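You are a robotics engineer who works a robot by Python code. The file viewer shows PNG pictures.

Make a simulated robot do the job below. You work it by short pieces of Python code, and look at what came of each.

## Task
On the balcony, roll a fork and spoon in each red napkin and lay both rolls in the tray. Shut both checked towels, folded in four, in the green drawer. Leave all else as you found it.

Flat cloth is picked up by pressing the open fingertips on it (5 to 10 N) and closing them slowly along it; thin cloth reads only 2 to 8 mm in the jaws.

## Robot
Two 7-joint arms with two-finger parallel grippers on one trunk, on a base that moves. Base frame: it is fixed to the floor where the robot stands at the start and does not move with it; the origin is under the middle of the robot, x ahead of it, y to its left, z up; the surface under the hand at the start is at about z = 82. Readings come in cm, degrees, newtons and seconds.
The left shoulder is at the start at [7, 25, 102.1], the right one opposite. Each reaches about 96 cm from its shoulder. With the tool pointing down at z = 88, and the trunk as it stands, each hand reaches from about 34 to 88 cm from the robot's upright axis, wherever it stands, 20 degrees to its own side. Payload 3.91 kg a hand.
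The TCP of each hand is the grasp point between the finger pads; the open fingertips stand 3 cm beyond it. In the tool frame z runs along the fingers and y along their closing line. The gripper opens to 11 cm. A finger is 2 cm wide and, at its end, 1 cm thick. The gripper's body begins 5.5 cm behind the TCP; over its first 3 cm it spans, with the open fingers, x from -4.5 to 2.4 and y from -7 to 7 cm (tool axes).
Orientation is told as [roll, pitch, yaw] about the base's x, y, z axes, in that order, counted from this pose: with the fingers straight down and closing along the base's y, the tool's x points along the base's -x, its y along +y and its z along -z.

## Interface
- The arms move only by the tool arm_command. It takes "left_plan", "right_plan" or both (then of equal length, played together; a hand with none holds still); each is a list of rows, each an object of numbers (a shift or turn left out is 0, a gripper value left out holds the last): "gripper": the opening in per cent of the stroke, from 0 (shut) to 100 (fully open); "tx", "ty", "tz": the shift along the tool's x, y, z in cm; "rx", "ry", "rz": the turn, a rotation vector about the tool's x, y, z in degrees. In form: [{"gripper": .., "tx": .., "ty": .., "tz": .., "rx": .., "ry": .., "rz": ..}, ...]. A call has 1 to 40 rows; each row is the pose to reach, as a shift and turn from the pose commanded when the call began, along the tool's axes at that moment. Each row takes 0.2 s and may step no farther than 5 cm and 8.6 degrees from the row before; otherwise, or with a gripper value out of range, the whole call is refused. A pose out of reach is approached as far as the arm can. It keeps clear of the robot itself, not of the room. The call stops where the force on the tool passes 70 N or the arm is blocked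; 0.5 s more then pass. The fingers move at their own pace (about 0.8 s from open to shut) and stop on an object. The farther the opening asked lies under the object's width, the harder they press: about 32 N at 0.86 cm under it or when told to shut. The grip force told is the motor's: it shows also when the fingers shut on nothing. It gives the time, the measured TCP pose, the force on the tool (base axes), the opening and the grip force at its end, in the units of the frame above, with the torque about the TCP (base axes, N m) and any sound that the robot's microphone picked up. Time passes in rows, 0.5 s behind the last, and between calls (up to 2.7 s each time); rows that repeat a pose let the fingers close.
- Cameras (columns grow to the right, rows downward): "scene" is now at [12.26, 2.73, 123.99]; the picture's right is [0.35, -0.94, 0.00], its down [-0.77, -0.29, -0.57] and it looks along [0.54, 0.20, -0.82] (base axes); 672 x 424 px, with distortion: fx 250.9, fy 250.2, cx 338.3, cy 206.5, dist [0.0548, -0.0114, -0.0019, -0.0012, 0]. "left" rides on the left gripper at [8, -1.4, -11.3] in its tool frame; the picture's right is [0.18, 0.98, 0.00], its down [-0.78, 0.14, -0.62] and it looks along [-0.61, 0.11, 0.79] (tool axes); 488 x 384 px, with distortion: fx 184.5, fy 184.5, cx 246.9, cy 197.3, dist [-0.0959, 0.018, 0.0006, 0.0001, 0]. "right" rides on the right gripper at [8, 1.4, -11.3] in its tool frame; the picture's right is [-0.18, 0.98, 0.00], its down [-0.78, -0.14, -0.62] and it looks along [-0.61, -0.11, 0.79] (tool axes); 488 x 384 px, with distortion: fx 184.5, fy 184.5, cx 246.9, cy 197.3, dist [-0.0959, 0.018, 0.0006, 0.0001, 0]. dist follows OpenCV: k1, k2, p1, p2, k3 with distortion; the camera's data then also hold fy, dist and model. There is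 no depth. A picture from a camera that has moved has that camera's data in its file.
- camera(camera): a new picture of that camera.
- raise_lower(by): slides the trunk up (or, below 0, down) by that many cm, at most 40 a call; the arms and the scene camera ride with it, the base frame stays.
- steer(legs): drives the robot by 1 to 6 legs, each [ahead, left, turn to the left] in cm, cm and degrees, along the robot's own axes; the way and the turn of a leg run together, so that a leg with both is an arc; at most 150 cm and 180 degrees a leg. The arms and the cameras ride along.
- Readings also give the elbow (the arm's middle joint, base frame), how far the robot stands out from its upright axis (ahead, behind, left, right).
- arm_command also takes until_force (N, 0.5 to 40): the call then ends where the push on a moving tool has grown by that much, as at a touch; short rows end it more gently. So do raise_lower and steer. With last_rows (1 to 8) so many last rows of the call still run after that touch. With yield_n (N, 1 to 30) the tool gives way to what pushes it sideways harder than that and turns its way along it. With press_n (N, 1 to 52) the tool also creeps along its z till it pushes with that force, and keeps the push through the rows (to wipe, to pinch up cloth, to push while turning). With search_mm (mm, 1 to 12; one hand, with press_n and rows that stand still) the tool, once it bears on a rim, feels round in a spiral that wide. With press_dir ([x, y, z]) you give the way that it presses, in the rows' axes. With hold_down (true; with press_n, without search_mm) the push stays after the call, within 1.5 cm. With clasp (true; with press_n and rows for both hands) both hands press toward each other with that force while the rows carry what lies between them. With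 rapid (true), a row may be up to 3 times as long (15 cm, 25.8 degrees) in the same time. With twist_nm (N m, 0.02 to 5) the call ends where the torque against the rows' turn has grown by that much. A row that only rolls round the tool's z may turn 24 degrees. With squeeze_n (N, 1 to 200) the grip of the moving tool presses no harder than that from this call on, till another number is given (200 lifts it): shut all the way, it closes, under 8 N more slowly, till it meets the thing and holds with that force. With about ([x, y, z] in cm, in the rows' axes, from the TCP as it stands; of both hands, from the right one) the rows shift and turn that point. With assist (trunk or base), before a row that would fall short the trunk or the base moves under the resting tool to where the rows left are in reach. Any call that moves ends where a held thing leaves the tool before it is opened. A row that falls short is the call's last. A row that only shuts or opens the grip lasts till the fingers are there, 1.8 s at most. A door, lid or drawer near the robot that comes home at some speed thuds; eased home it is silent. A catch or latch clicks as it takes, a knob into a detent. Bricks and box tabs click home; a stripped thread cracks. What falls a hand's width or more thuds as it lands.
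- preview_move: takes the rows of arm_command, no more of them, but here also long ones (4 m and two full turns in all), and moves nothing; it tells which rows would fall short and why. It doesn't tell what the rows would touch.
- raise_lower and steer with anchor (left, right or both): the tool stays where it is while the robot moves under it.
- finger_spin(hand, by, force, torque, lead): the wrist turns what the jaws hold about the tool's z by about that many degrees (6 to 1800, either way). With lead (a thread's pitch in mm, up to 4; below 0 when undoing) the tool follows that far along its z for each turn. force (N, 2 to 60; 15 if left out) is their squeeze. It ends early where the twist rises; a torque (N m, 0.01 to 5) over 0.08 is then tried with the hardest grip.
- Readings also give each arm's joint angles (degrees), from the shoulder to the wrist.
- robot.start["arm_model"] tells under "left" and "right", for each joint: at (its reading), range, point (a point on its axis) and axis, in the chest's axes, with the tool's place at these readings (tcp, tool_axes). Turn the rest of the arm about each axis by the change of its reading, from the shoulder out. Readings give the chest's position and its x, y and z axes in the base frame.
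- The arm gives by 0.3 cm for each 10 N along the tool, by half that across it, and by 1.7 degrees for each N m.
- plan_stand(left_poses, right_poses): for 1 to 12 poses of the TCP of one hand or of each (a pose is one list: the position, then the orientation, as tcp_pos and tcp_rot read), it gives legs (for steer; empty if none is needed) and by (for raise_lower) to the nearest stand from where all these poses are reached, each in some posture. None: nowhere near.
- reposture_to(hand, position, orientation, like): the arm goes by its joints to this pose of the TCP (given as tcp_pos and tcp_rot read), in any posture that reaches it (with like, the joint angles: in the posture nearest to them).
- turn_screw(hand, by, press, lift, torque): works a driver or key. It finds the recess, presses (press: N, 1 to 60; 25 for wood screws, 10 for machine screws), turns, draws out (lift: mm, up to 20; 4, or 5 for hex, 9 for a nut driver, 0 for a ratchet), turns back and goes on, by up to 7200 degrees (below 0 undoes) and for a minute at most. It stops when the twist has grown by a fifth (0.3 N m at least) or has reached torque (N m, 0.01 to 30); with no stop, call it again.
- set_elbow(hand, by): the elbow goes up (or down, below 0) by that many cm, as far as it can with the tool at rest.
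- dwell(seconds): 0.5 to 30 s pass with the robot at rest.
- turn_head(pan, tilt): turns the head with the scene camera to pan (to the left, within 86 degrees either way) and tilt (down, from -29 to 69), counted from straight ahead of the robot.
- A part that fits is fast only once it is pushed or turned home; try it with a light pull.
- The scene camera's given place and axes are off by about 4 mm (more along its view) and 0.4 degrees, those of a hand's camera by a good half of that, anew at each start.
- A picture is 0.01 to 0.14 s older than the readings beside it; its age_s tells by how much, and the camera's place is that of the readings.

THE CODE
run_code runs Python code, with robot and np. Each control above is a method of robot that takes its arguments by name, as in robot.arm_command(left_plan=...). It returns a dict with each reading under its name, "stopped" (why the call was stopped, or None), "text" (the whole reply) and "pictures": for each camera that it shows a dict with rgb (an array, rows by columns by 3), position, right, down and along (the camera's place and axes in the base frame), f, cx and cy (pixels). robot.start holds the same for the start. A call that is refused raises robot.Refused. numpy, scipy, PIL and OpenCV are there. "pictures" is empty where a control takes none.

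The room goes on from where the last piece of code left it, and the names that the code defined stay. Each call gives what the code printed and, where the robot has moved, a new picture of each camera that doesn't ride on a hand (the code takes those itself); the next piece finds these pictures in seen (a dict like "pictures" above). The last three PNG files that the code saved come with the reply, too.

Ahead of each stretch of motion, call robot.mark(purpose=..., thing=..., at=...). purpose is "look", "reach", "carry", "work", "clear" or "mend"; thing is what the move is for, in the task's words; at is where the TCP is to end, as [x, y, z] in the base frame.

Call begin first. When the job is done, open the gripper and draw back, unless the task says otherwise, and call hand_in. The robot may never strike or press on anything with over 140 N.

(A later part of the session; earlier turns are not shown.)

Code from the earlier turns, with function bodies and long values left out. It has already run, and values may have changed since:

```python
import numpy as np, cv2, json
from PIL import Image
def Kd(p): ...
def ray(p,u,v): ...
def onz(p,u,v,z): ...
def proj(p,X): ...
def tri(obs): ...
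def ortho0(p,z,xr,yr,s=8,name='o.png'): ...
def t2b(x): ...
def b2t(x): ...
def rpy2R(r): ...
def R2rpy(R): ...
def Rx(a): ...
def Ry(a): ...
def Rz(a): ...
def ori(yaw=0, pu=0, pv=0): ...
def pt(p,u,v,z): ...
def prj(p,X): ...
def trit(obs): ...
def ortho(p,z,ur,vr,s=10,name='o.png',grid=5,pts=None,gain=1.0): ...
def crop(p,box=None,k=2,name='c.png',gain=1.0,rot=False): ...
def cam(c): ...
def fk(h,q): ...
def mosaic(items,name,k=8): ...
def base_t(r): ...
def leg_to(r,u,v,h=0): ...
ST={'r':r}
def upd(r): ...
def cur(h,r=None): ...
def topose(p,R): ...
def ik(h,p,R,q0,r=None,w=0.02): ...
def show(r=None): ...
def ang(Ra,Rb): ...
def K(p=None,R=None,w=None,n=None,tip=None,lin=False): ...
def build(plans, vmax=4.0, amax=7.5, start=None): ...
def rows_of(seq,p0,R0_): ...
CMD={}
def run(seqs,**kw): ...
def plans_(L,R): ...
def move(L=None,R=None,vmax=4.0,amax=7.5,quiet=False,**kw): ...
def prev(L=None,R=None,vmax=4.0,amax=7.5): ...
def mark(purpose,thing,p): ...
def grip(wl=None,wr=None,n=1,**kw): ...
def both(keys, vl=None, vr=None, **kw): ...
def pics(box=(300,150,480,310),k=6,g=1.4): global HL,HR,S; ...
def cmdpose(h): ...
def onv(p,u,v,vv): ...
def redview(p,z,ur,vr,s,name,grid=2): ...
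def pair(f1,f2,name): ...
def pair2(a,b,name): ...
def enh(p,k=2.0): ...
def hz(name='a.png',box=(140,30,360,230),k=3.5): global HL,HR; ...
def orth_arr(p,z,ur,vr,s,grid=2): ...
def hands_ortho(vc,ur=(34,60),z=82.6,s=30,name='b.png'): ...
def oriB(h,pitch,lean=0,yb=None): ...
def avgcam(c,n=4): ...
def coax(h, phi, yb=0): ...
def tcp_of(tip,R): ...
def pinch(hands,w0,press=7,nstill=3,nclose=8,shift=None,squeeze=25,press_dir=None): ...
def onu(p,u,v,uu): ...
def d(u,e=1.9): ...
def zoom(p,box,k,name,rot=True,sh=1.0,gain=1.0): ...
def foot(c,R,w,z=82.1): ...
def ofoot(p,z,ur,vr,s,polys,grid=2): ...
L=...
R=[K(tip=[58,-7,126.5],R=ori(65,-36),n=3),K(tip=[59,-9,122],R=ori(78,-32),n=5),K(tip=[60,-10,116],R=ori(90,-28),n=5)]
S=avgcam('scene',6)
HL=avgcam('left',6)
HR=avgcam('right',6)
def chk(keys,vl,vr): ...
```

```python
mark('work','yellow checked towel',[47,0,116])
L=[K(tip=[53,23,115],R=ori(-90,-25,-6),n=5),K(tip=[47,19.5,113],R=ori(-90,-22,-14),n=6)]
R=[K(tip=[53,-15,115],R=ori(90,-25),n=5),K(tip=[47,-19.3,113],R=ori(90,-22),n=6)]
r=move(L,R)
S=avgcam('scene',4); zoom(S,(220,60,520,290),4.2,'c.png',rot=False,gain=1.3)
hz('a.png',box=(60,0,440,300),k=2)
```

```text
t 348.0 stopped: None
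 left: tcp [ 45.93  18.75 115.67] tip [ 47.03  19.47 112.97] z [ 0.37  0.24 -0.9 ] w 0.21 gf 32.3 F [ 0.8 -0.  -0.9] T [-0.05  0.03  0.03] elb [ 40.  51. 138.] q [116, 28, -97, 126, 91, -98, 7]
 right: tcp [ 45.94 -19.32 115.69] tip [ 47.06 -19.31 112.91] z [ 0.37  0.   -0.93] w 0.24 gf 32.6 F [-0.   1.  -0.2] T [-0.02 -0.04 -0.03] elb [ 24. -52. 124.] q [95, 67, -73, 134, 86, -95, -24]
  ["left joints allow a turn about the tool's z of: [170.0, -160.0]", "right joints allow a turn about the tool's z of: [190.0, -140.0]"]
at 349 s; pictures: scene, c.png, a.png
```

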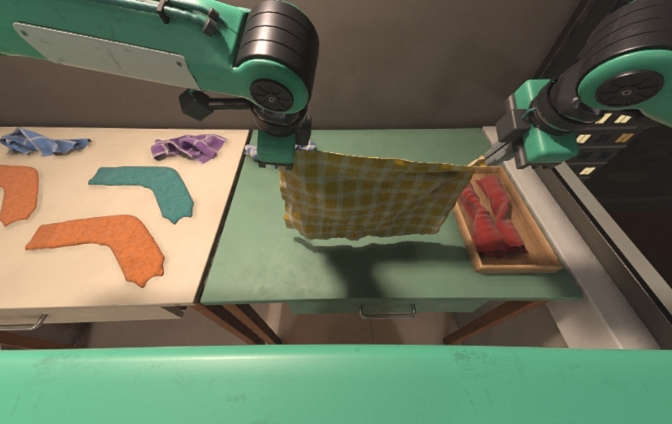

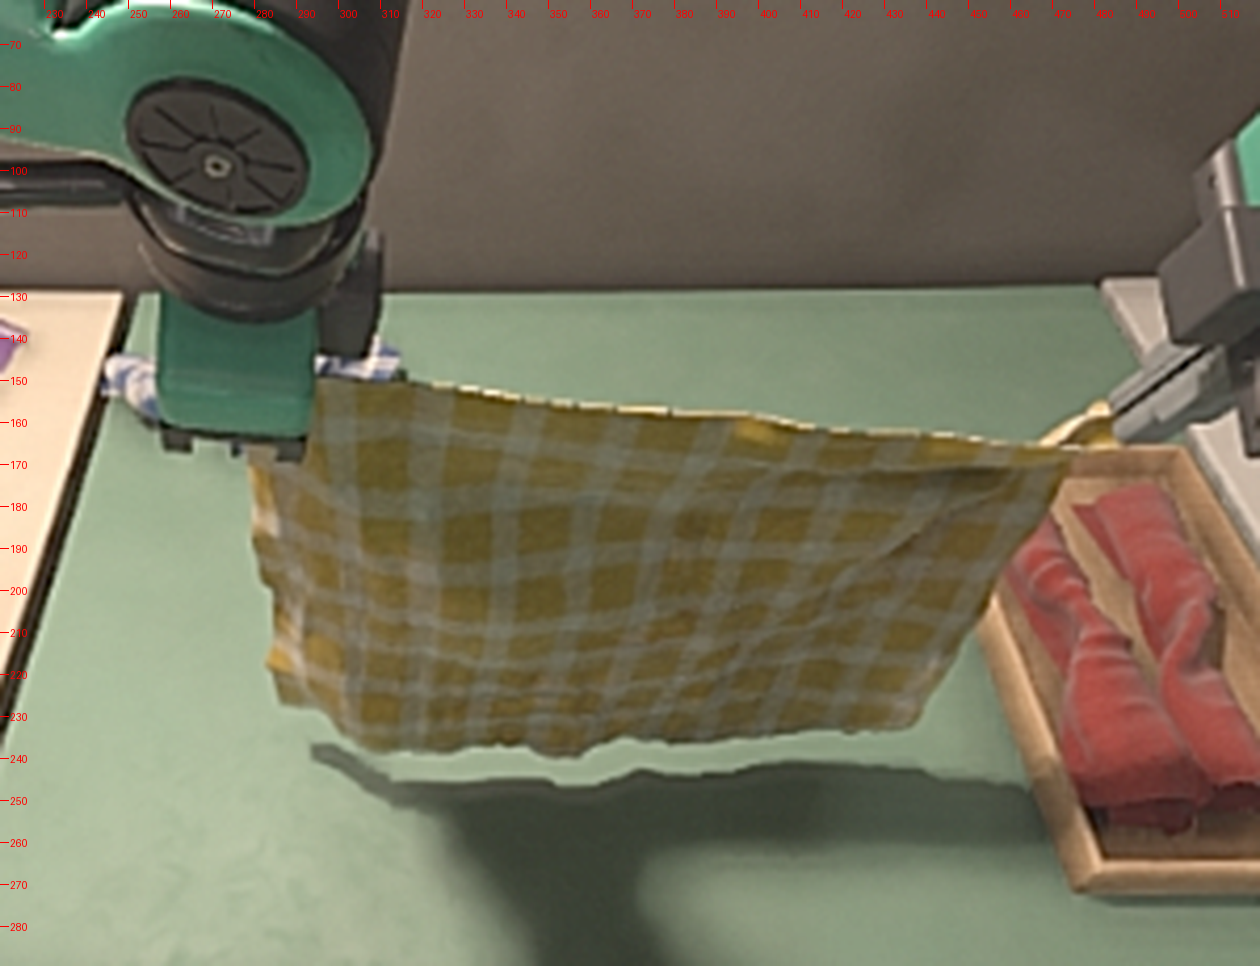

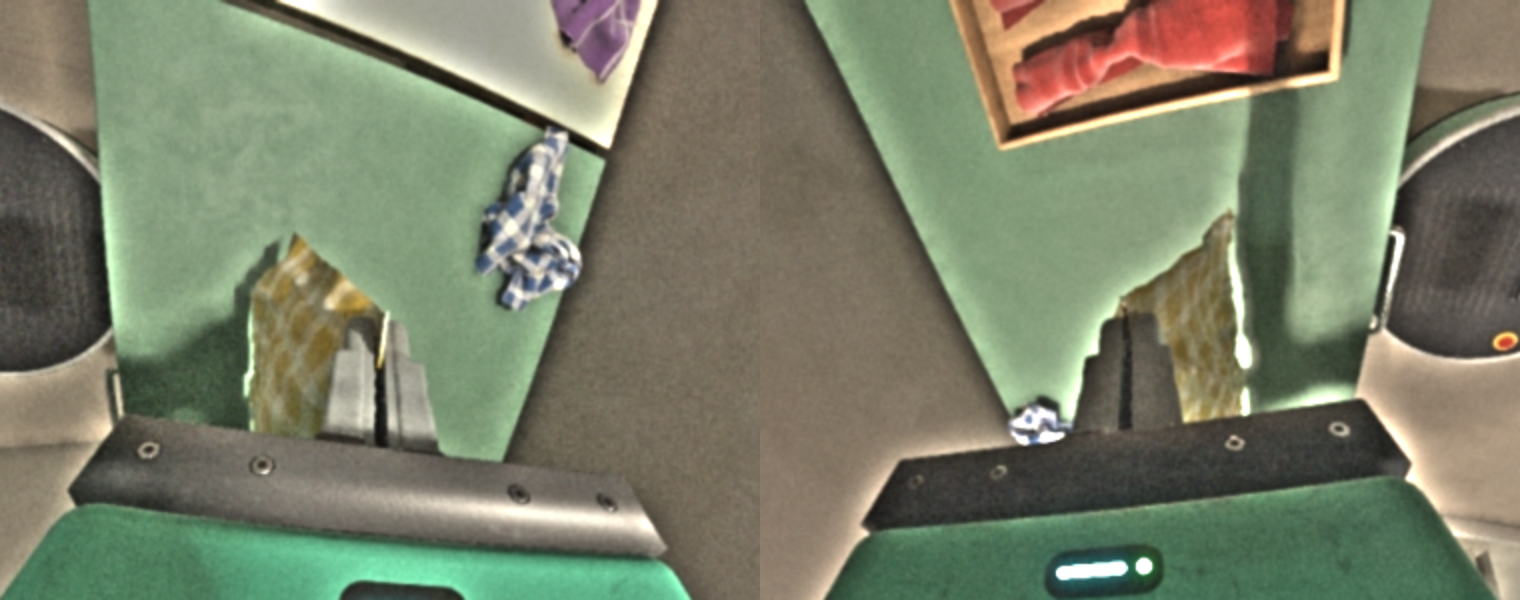

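```python
VL,VR=19.5,-19.2
def two(keys,pvl=0,pvr=0,pre=False,**kw):
    f=lambda x:x if isinstance(x,(tuple,list)) else (x,x)
    L=[K(tip=[f(u)[0],VL,f(z)[0]+0.08],R=ori(-90,f(p)[0],pvl),w=f(w)[0],n=n) for u,z,p,w,n in keys]
    R=[K(tip=[f(u)[1],VR,f(z)[1]-0.05],R=ori(90,f(p)[1],pvr),w=f(w)[1],n=n) for u,z,p,w,n in keys]
    return prev(L,R) if pre else move(L,R,**kw)
mark('work','yellow checked towel',[71,0,95])
r=two([(48.8,110.8,-21,None,2),(53.5,106.5,-18,None,3),(59.5,101.5,-14,None,3),(66,96,-10,None,3),(71,92,-8,None,3)],pvl=-14)
S=avgcam('scene',4); zoom(S,(240,100,480,270),5,'c.png',rot=False,gain=1.2)
hz('a.png',box=(60,0,440,300),k=2)
```

```text
t 351.8 stopped: None
 left: tcp [70.52 18.81 94.9 ] tip [70.93 19.55 92.02] z [ 0.14  0.25 -0.96] w 0.21 gf 32.2 F [ 0.4  0.1 -0.5] T [0.   0.   0.02] elb [ 46.  43. 123.] q [93, 16, -108, 73, 83, -82, -30]
 right: tcp [ 70.65 -19.23  95.01] tip [ 71.08 -19.23  92.04] z [ 0.14 -0.   -0.99] w 0.24 gf 31.7 F [ 0.   0.5 -0.1] T [-0.03 -0.01 -0.02] elb [ 38. -41. 116.] q [79, 41, -85, 81, 77, -81, -50]
  ["left joints allow a turn about the tool's z of: [140.0, -200.0]", "right joints allow a turn about the tool's z of: [230.0, -120.0]"]
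at 352 s; pictures: scene, c.png, a.png
```

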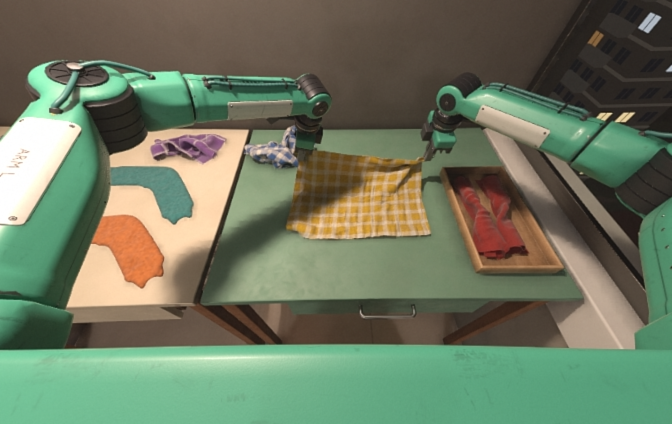

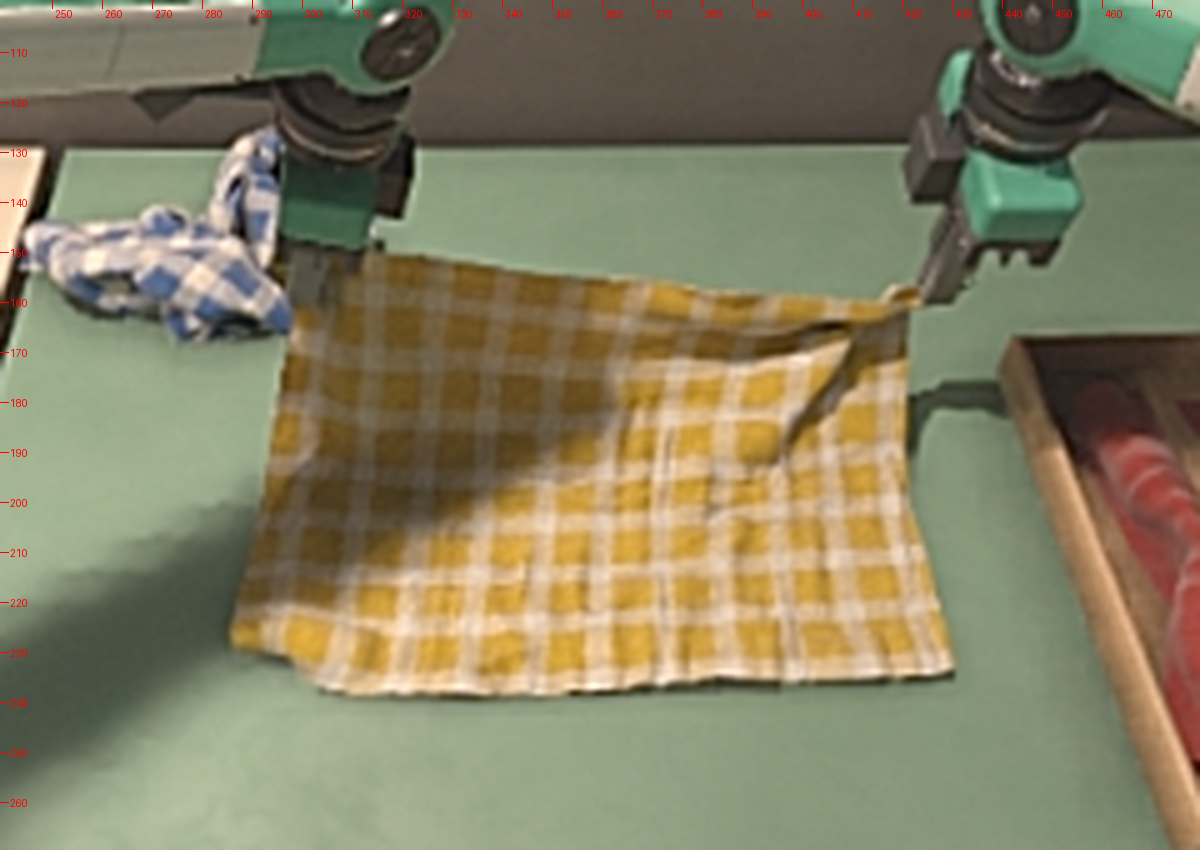

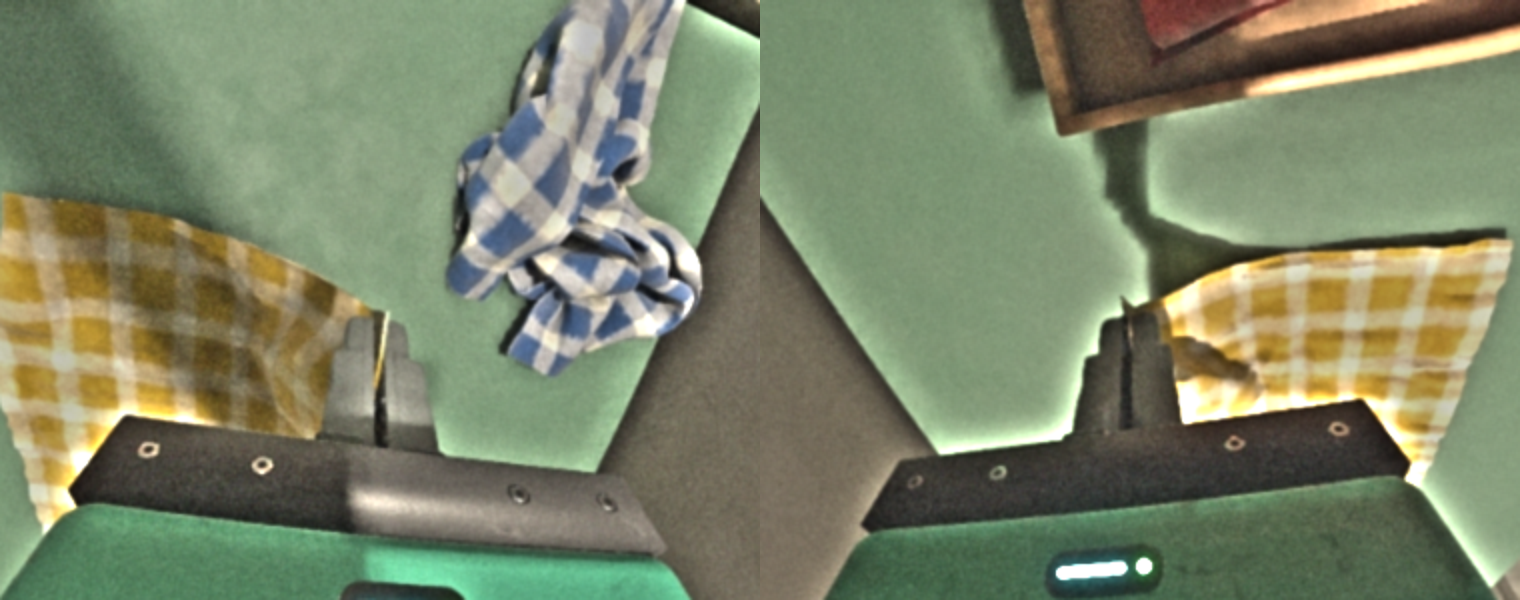

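```python
S=avgcam('scene',8); ortho(enh(S,1.3),82.1,(42,72),(-26,28),26,'c.png',grid=2)
HL=avgcam('left',4); HR=avgcam('right',4)
pair2(orth_arr(enh(HL,1.3),82.1,(42,72),(2,28),28),orth_arr(enh(HR,1.3),82.1,(42,72),(-26,0),28),'b.png')
```

```text
at 352 s; pictures: c.png, b.png
```

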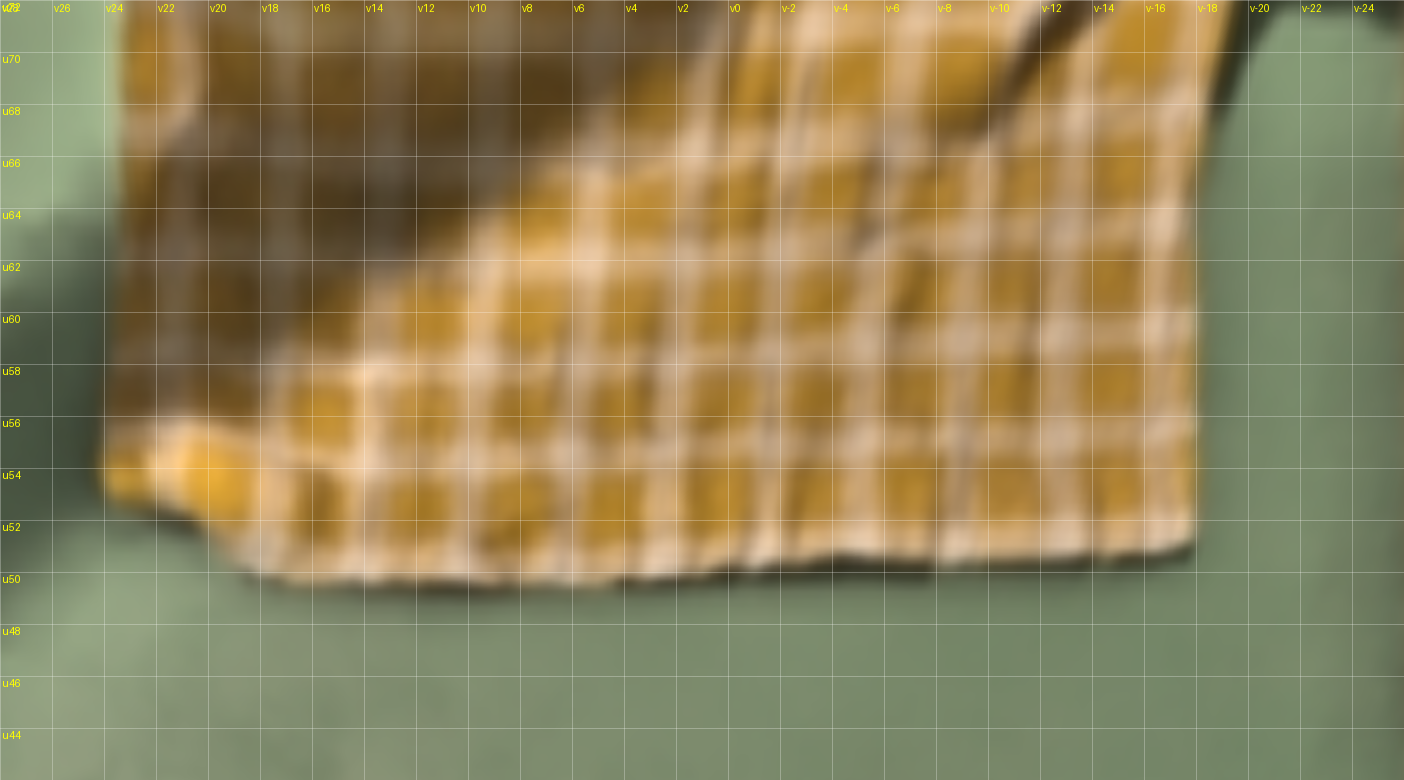

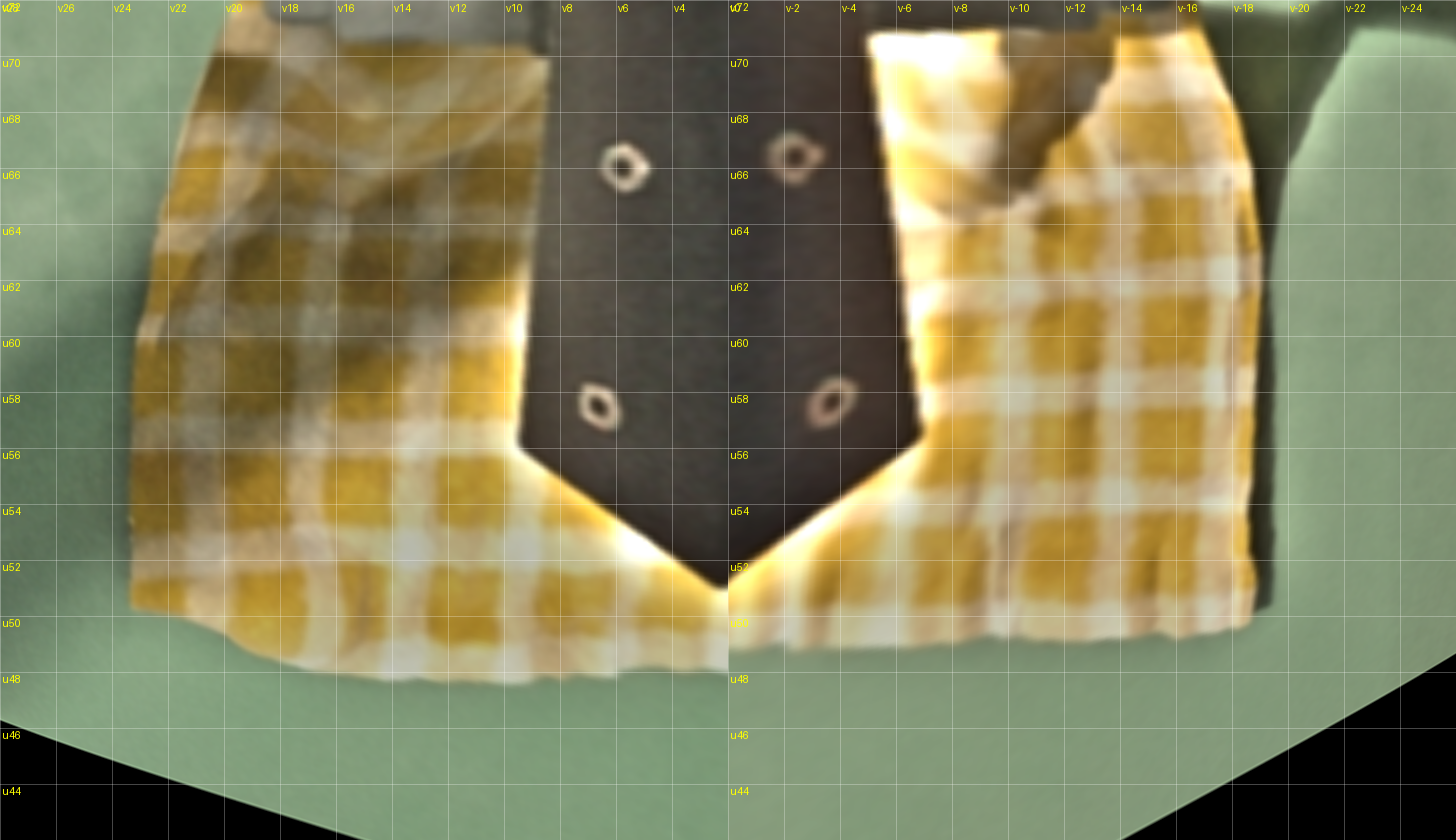

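```python
r=two([(75.5,92.5,-12,None,4)],pvl=-14)
S=avgcam('scene',6); ortho(enh(S,1.3),82.1,(44,74),(-26,28),22,'c.png',grid=2)
HL=avgcam('left',3); HR=avgcam('right',3)
pair2(orth_arr(enh(HL,1.3),82.1,(46,74),(2,28),26),orth_arr(enh(HR,1.3),82.1,(46,74),(-26,0),26),'b.png')
```

```text
t 353.6 stopped: None
 left: tcp [74.92 18.76 95.48] tip [75.52 19.49 92.63] z [ 0.2   0.24 -0.95] w 0.21 gf 31.9 F [ 0.6  0.1 -0.6] T [-0.02  0.02  0.01] elb [ 46.  41. 123.] q [92, 13, -107, 65, 80, -80, -34]
 right: tcp [ 74.8  -19.21  95.39] tip [ 75.42 -19.23  92.45] z [ 0.21 -0.01 -0.98] w 0.24 gf 32.2 F [-0.2  0.4  0.1] T [-0.03 -0.04 -0.01] elb [ 39. -39. 116.] q [80, 37, -84, 73, 74, -78, -53]
  ["left joints allow a turn about the tool's z of: [130.0, -210.0]", "right joints allow a turn about the tool's z of: [230.0, -120.0]"]
at 354 s; pictures: scene, c.png, b.png
```

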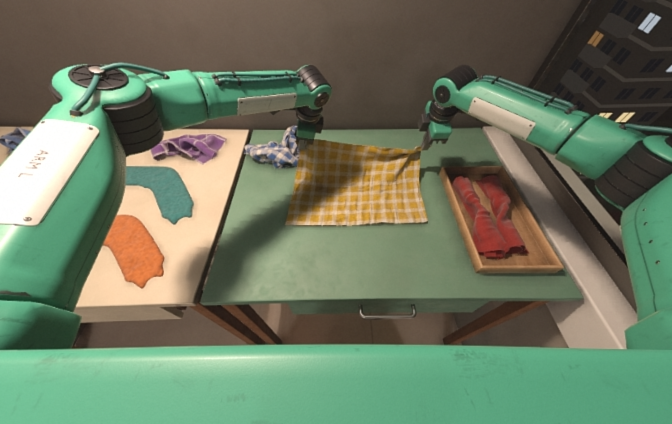

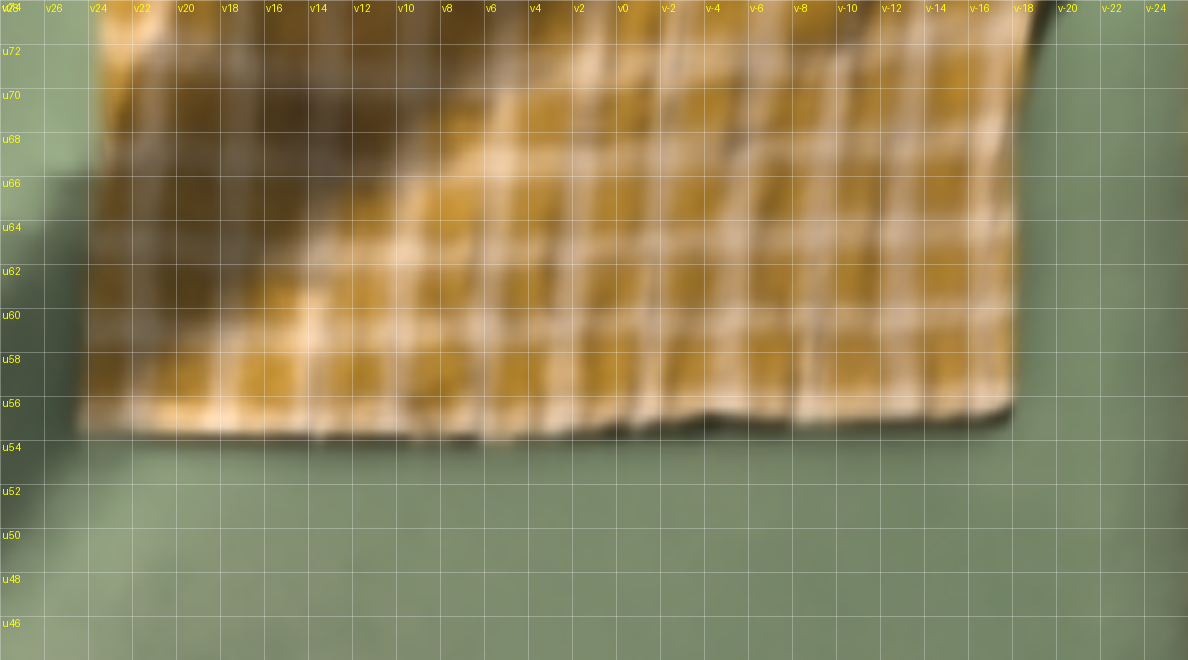

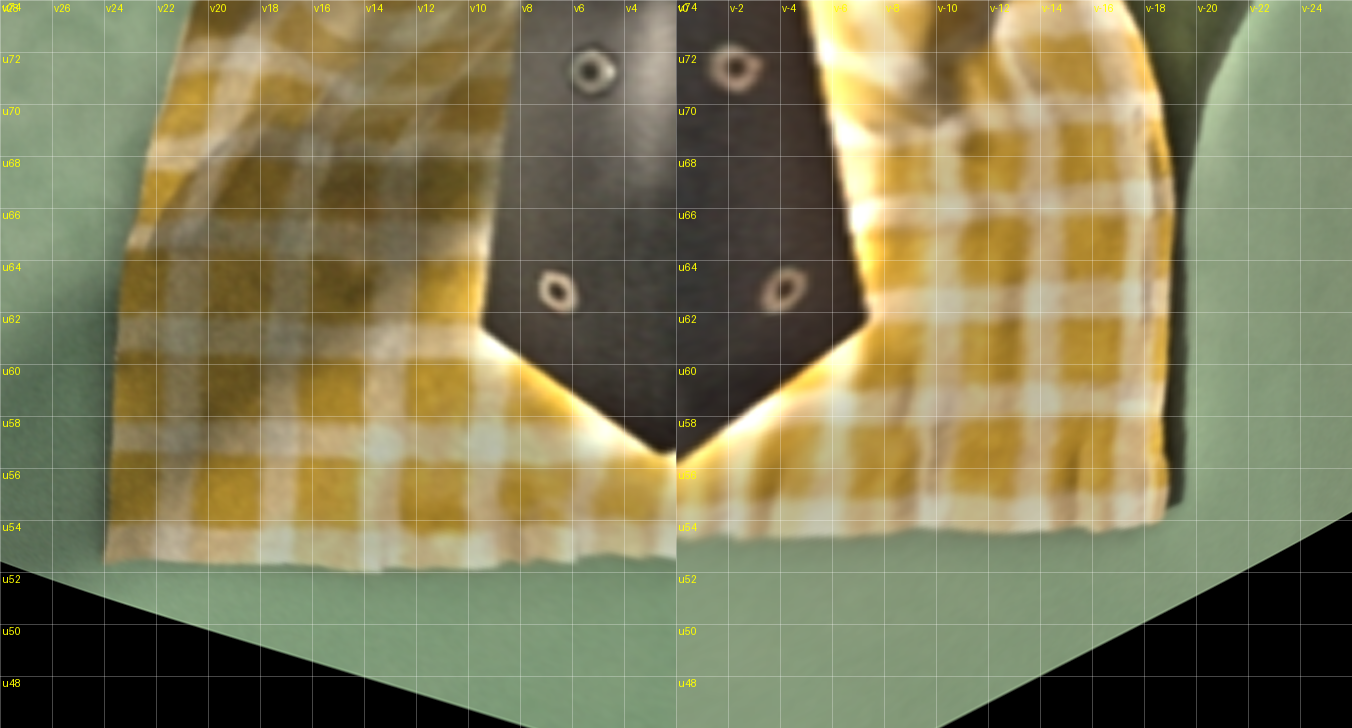

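```python
def lowpt(R):
    c=np.array([[x,y,z] for x in(-4.5,2.4) for y in(-7,7) for z in(-8.5,-11.5)]); return (c@R.T)[:,2].min()
print([round(lowpt(ori(-90,p,v)),2) for p,v in((-50,0),(-48,-18),(-45,-18),(-42,-18))])
mark('work','yellow checked towel',[53.5,3,86])
keys=[(70,94.8,-20,0.25),(63.5,93.3,-30,0.6),(58.3,88.5,-40,0.9),(55.6,84.2,-45,1.0)]
L=[K(tip=[u,19.5+3.1*s,z+0.08],R=ori(-90,p,-17),n=3) for u,z,p,s in keys]
R=[K(tip=[u,-19.2+3.1*s,z-0.3*s],R=ori(90,p),n=3) for u,z,p,s in keys]
r=move(L,R); VL,VR=22.6,-16.1
S=avgcam('scene',4); ortho(enh(S,1.3),82.6,(44,74),(-26,30),22,'c.png',grid=2)
hz('a.png',box=(60,0,440,300),k=2)
```

```text
[np.float64(0.1), np.float64(-0.72), np.float64(-0.22), np.float64(0.29)]
t 356.9 stopped: None
 left: tcp [53.56 21.73 86.34] tip [55.58 22.59 84.3 ] z [ 0.67  0.29 -0.68] w 0.21 gf 31.9 F [ 0.9  0.7 -1.4] T [-0.02 -0.   -0.01] elb [ 44.  47. 119.] q [87, 22, -126, 116, 32, -90, 29]
 right: tcp [ 53.49 -16.12  85.98] tip [ 55.61 -16.1   83.86] z [ 0.71  0.01 -0.71] w 0.21 gf 32.0 F [ 0.1  0.2 -0.1] T [-0.01  0.05 -0.02] elb [ 26. -49. 110.] q [58, 58, -93, 124, 12, -66, -3]
  ["left joints allow a turn about the tool's z of: [220.0, -240.0]", "right joints allow a turn about the tool's z of: [270.0, -200.0]"]
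at 357 s; pictures: scene, c.png, a.png
```

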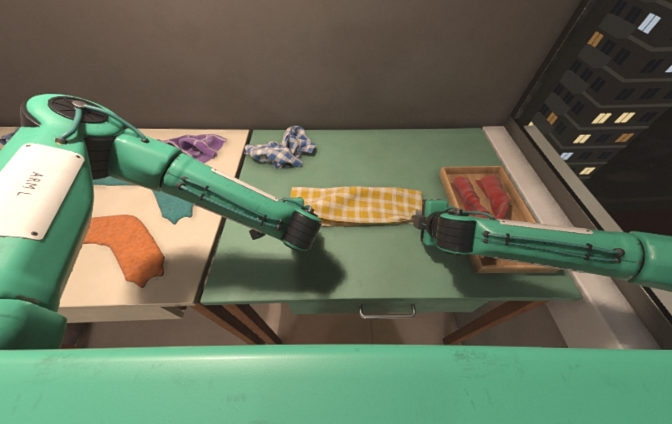

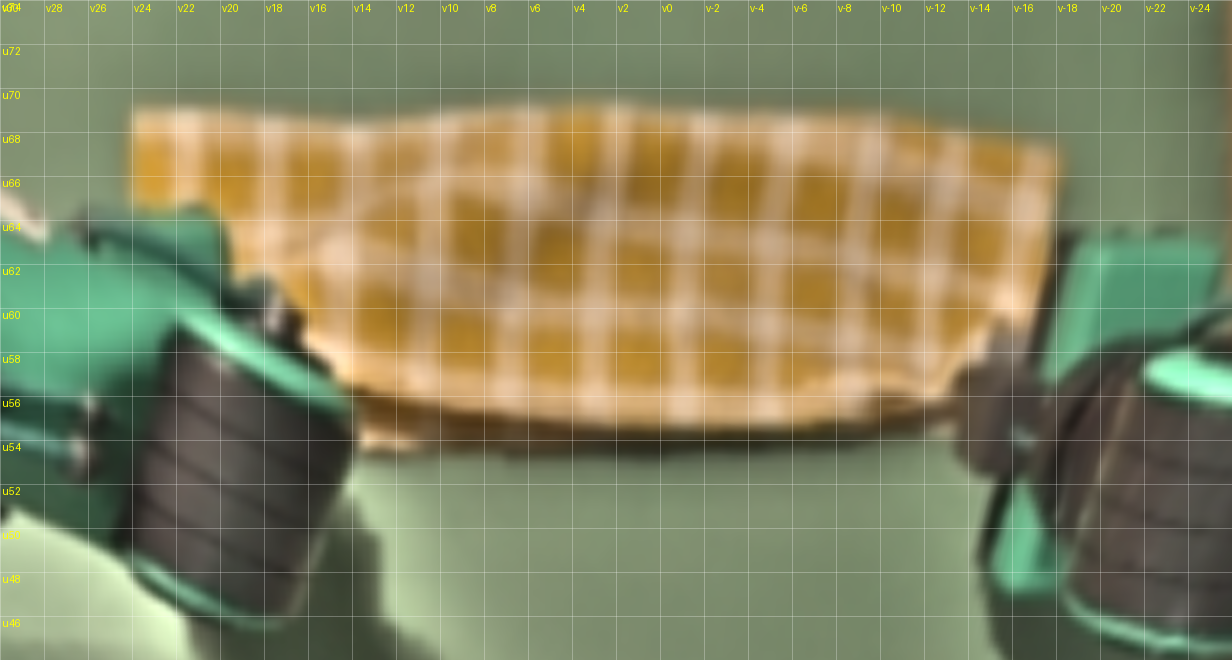

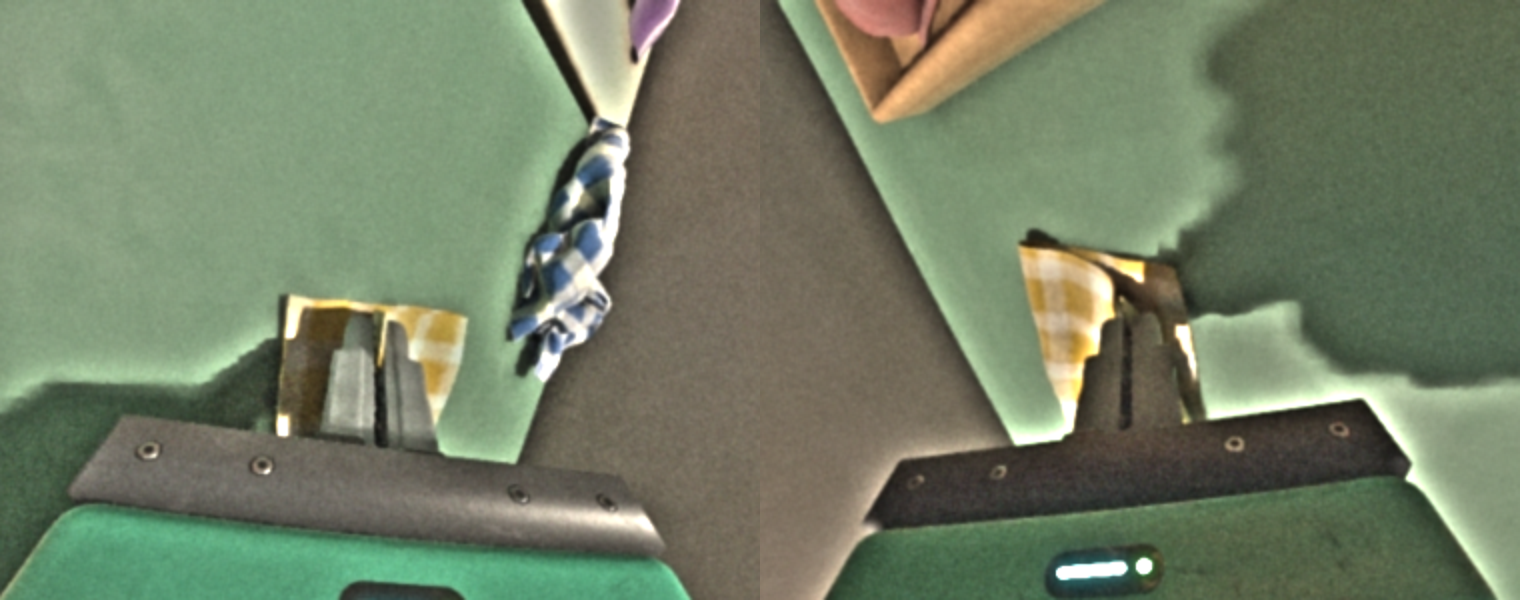

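```python
mark('clear','yellow checked towel',[47,3,92])
keys=[(55.4,84.1,-45,1.8,2),(55.2,84.1,-45,1.9,1),(52.3,85.0,-42,2.2,2),(50.5,89,-30,3.2,3)]
L=[K(tip=[u,VL,z+0.1],R=ori(-90,p,-17),w=w,n=n) for u,z,p,w,n in keys]
R=[K(tip=[u,VR,z-0.3],R=ori(90,p),w=w,n=n) for u,z,p,w,n in keys]
r=move(L,R,squeeze_n=200)
S=avgcam('scene',6); ortho(enh(S,1.3),82.6,(44,74),(-26,30),22,'c.png',grid=2)
HL=avgcam('left',3); HR=avgcam('right',3)
pair2(orth_arr(enh(HL,1.3),82.4,(46,74),(6,30),26),orth_arr(enh(HR,1.3),82.4,(46,74),(-26,-2),26),'b.png')
```

```text
t 359.1 stopped: None
 left: tcp [49.02 21.65 91.56] tip [50.45 22.53 89.07] z [ 0.48  0.29 -0.83] w 3.18 gf 0.1 F [ 0.8  0.6 -0.9] T [-0.03  0.03  0.  ] elb [ 44.  50. 123.] q [93, 26, -118, 124, 51, -90, 20]
 right: tcp [ 48.99 -16.06  91.31] tip [ 50.49 -16.05  88.71] z [ 0.5   0.   -0.87] w 3.22 gf 0.1 F [ 0.1  0.1 -0.2] T [-0.01  0.01  0.  ] elb [ 26. -50. 113.] q [66, 61, -89, 132, 38, -75, -12]
  ["left joints allow a turn about the tool's z of: [210.0, -180.0]", "right joints allow a turn about the tool's z of: [270.0, -190.0]"]
at 359 s; pictures: scene, c.png, b.png
```

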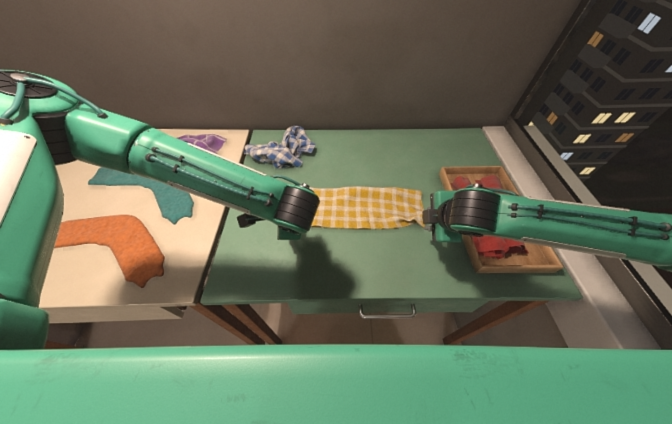

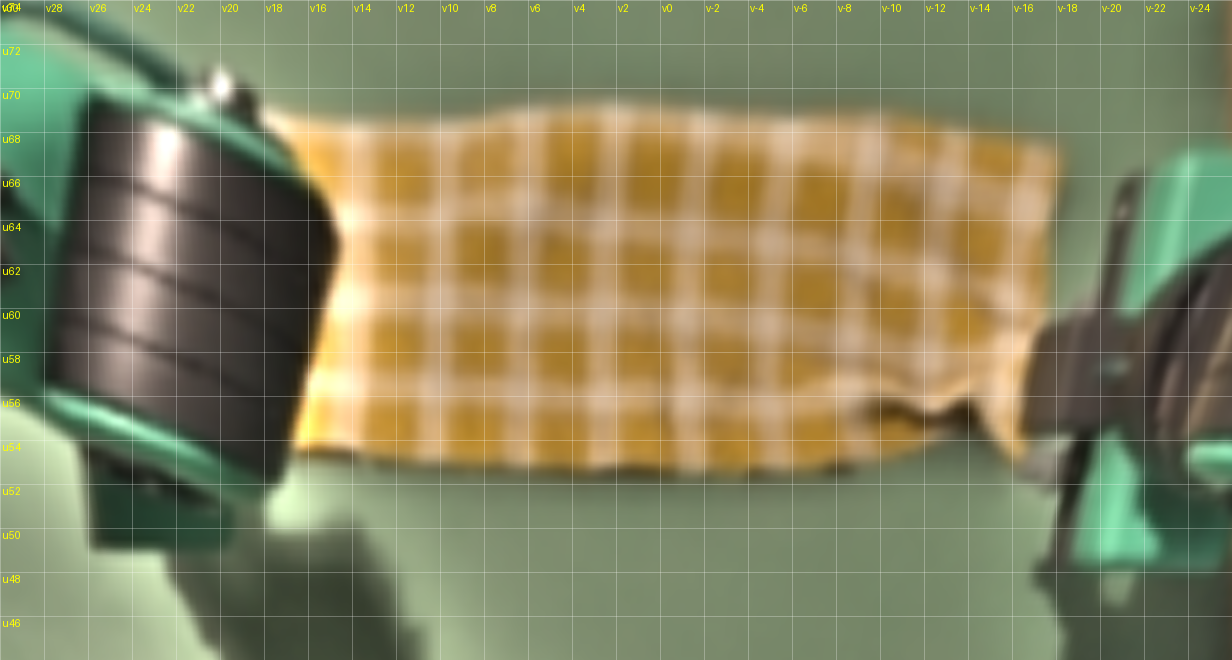

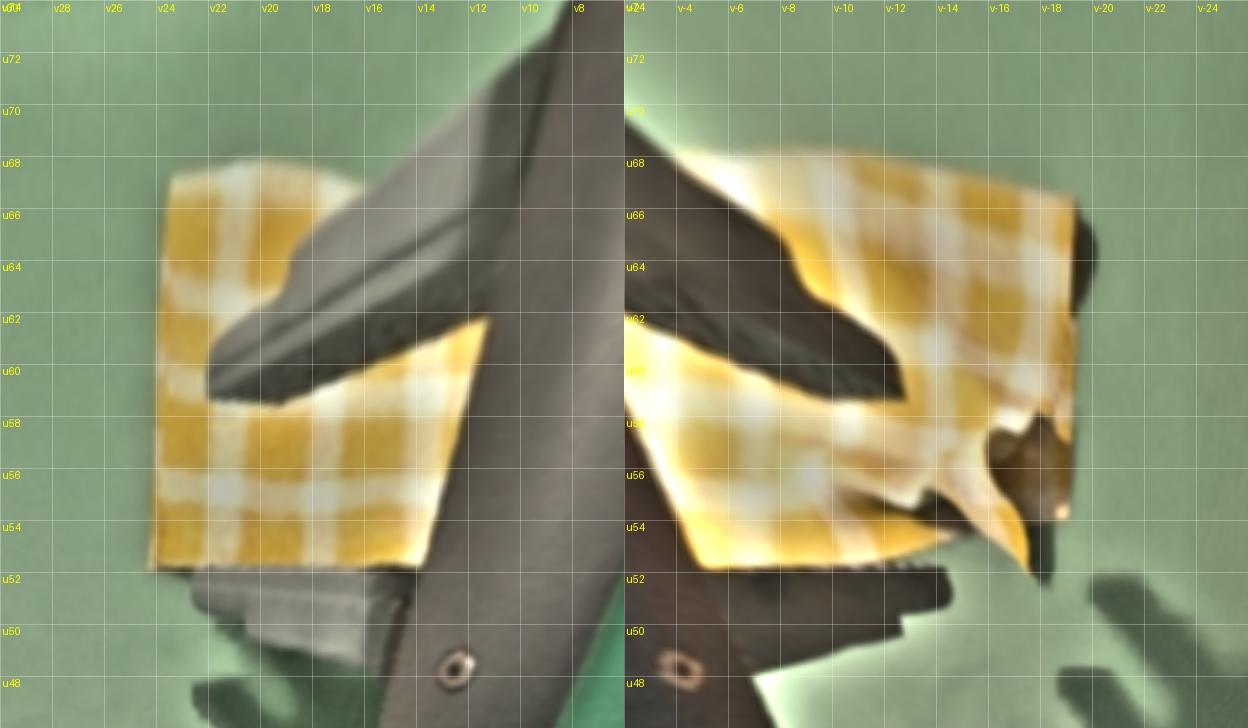

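```python
mark('reach','yellow checked towel',[59.7,21,85.2])
L=[K(tip=[58,32,95],R=ori(-60,-24,-8),n=5),K(tip=[69,39,97],R=ori(-25,-22),n=5),K(tip=[73,40,97],R=ori(-15,-22),n=3)]
R=[K(tip=[54,-3,92],R=ori(55,-18),w=4,n=5),K(tip=[58.5,15,90],R=ori(15,-5),n=6),K(tip=[59.7,20.9,84.2],R=ori(0),n=3)]
prev(L,R); r=move(L,R)
HR=avgcam('right',3); zoom(HR,(130,40,370,230),5,'a.png')
print(pt(HR,270,100,82.2))
Image.fromarray(ofoot(enh(HR,1.2),82.2,(50,68),(12,30),40,foot([59.7,20.9],ori(0),4.0))).save('b.png')
```

```text
14 rows: every row is in reach
t 363.0 stopped: None
 left: tcp [72.01 40.05 99.82] tip [73.14 40.04 97.04] z [ 0.38 -0.   -0.93] w 3.18 gf 0.0 F [ 0.2  0.6 -0.9] T [-0.07 -0.02 -0.02] elb [ 35.  62. 123.] q [93, 48, -100, 88, 76, -65, 30]
 right: tcp [59.72 20.92 87.  ] tip [59.72 20.91 84.  ] z [ 0.   -0.01 -1.  ] w 4.09 gf 0.1 F [0.1 0.2 0. ] T [-0.03  0.    0.01] elb [ 42. -12. 104.] q [63, -3, -74, 68, 58, -95, 65]
  ["left joints allow a turn about the tool's z of: [200.0, -140.0]", "right joints allow a turn about the tool's z of: [120.0, -240.0]"]
[54.75711217 23.66069969 82.2       ]
at 363 s; pictures: scene, a.png, b.png
```

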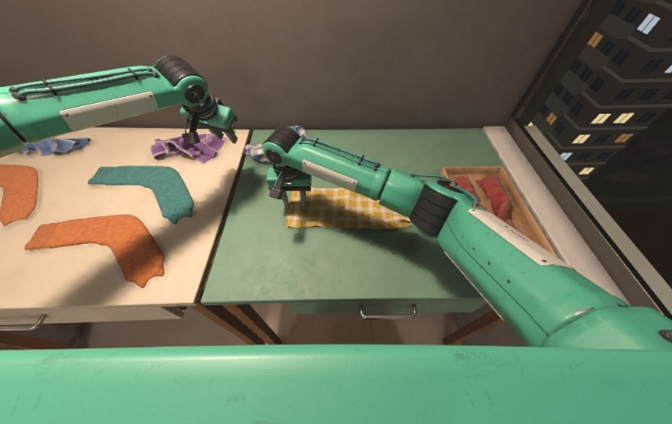

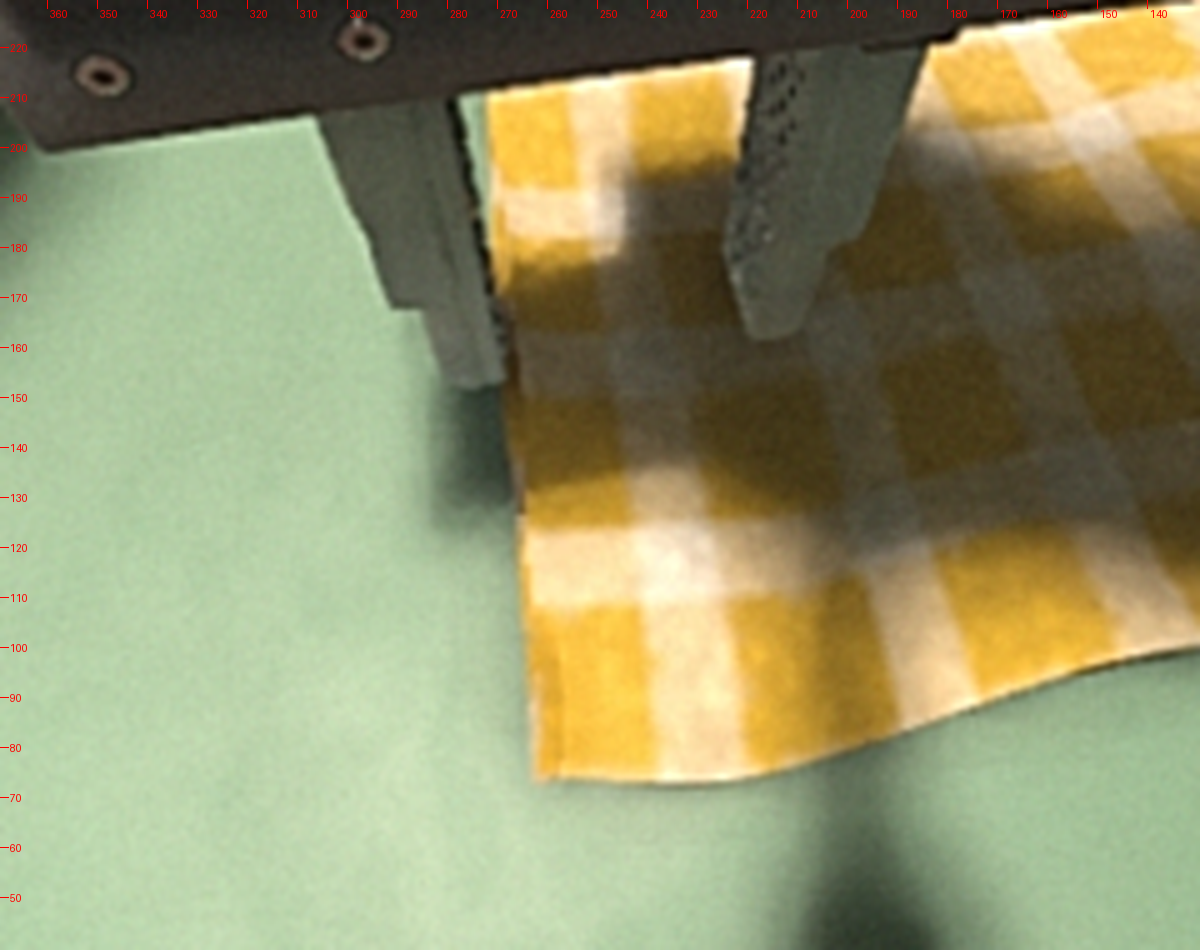

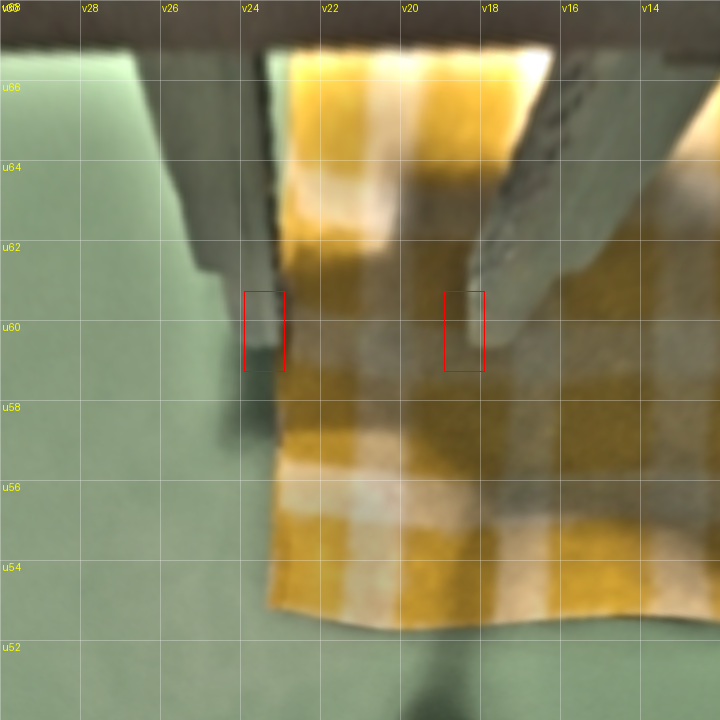

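```python
r=move(R=[K(tip=[60.1,20.25,82.3],R=ori(0),w=4.0,n=2)],quiet=True)
r=pinch(['right'],4.0,press=9,nclose=10,shift=[0,-1.0,0]); CMD.clear()
HR=cam('right'); zoom(HR,(150,50,350,230),5,'b.png')
mark('work','yellow checked towel',[60,17,90])
r=move(R=[K(tip=[60.1,19.0,84],R=ori(0),n=2),K(tip=[60.1,17.5,88],R=ori(0,0,-3),n=3)])
HR=cam('right'); zoom(HR,(150,50,350,230),5,'a.png')
HL=cam('left'); zoom(HL,(0,0,300,200),4,'c.png')
```

```text
t 368.2 stopped: None
 left: tcp [71.97 40.08 99.85] tip [73.1  40.07 97.07] z [ 0.38 -0.   -0.93] w 3.18 gf 0.2 F [ 0.5  0.6 -0.9] T [-0.07  0.01 -0.02] elb [ 35.  62. 123.] q [93, 48, -100, 88, 76, -65, 30]
 right: tcp [60.05 19.39 84.89] tip [60.06 19.41 81.89] z [ 0.    0.01 -1.  ] w 0.24 gf 32.3 F [-0.2  1.6  8.8] T [ 0.    0.   -0.01] elb [ 42. -13. 103.] q [61, -1, -74, 68, 57, -93, 64]
  ["right joints allow a turn about the tool's z of: [120.0, -240.0]"]
t 369.7 stopped: None
 left: tcp [72.01 40.06 99.84] tip [73.14 40.05 97.06] z [ 0.38 -0.   -0.93] w 3.18 gf 0.1 F [ 0.2  0.5 -0.5] T [-0.07 -0.01 -0.02] elb [ 35.  62. 123.] q [93, 48, -100, 88, 76, -65, 30]
 right: tcp [60.13 17.28 90.89] tip [60.13 17.4  87.89] z [-0.    0.04 -1.  ] w 0.24 gf 31.5 F [-0.1  0.6 -0.2] T [-0.09 -0.01 -0.01] elb [ 43. -16. 105.] q [63, 2, -69, 76, 59, -98, 65]
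  ["right joints allow a turn about the tool's z of: [130.0, -240.0]"]
at 370 s; pictures: scene, b.png, a.png, c.png
```

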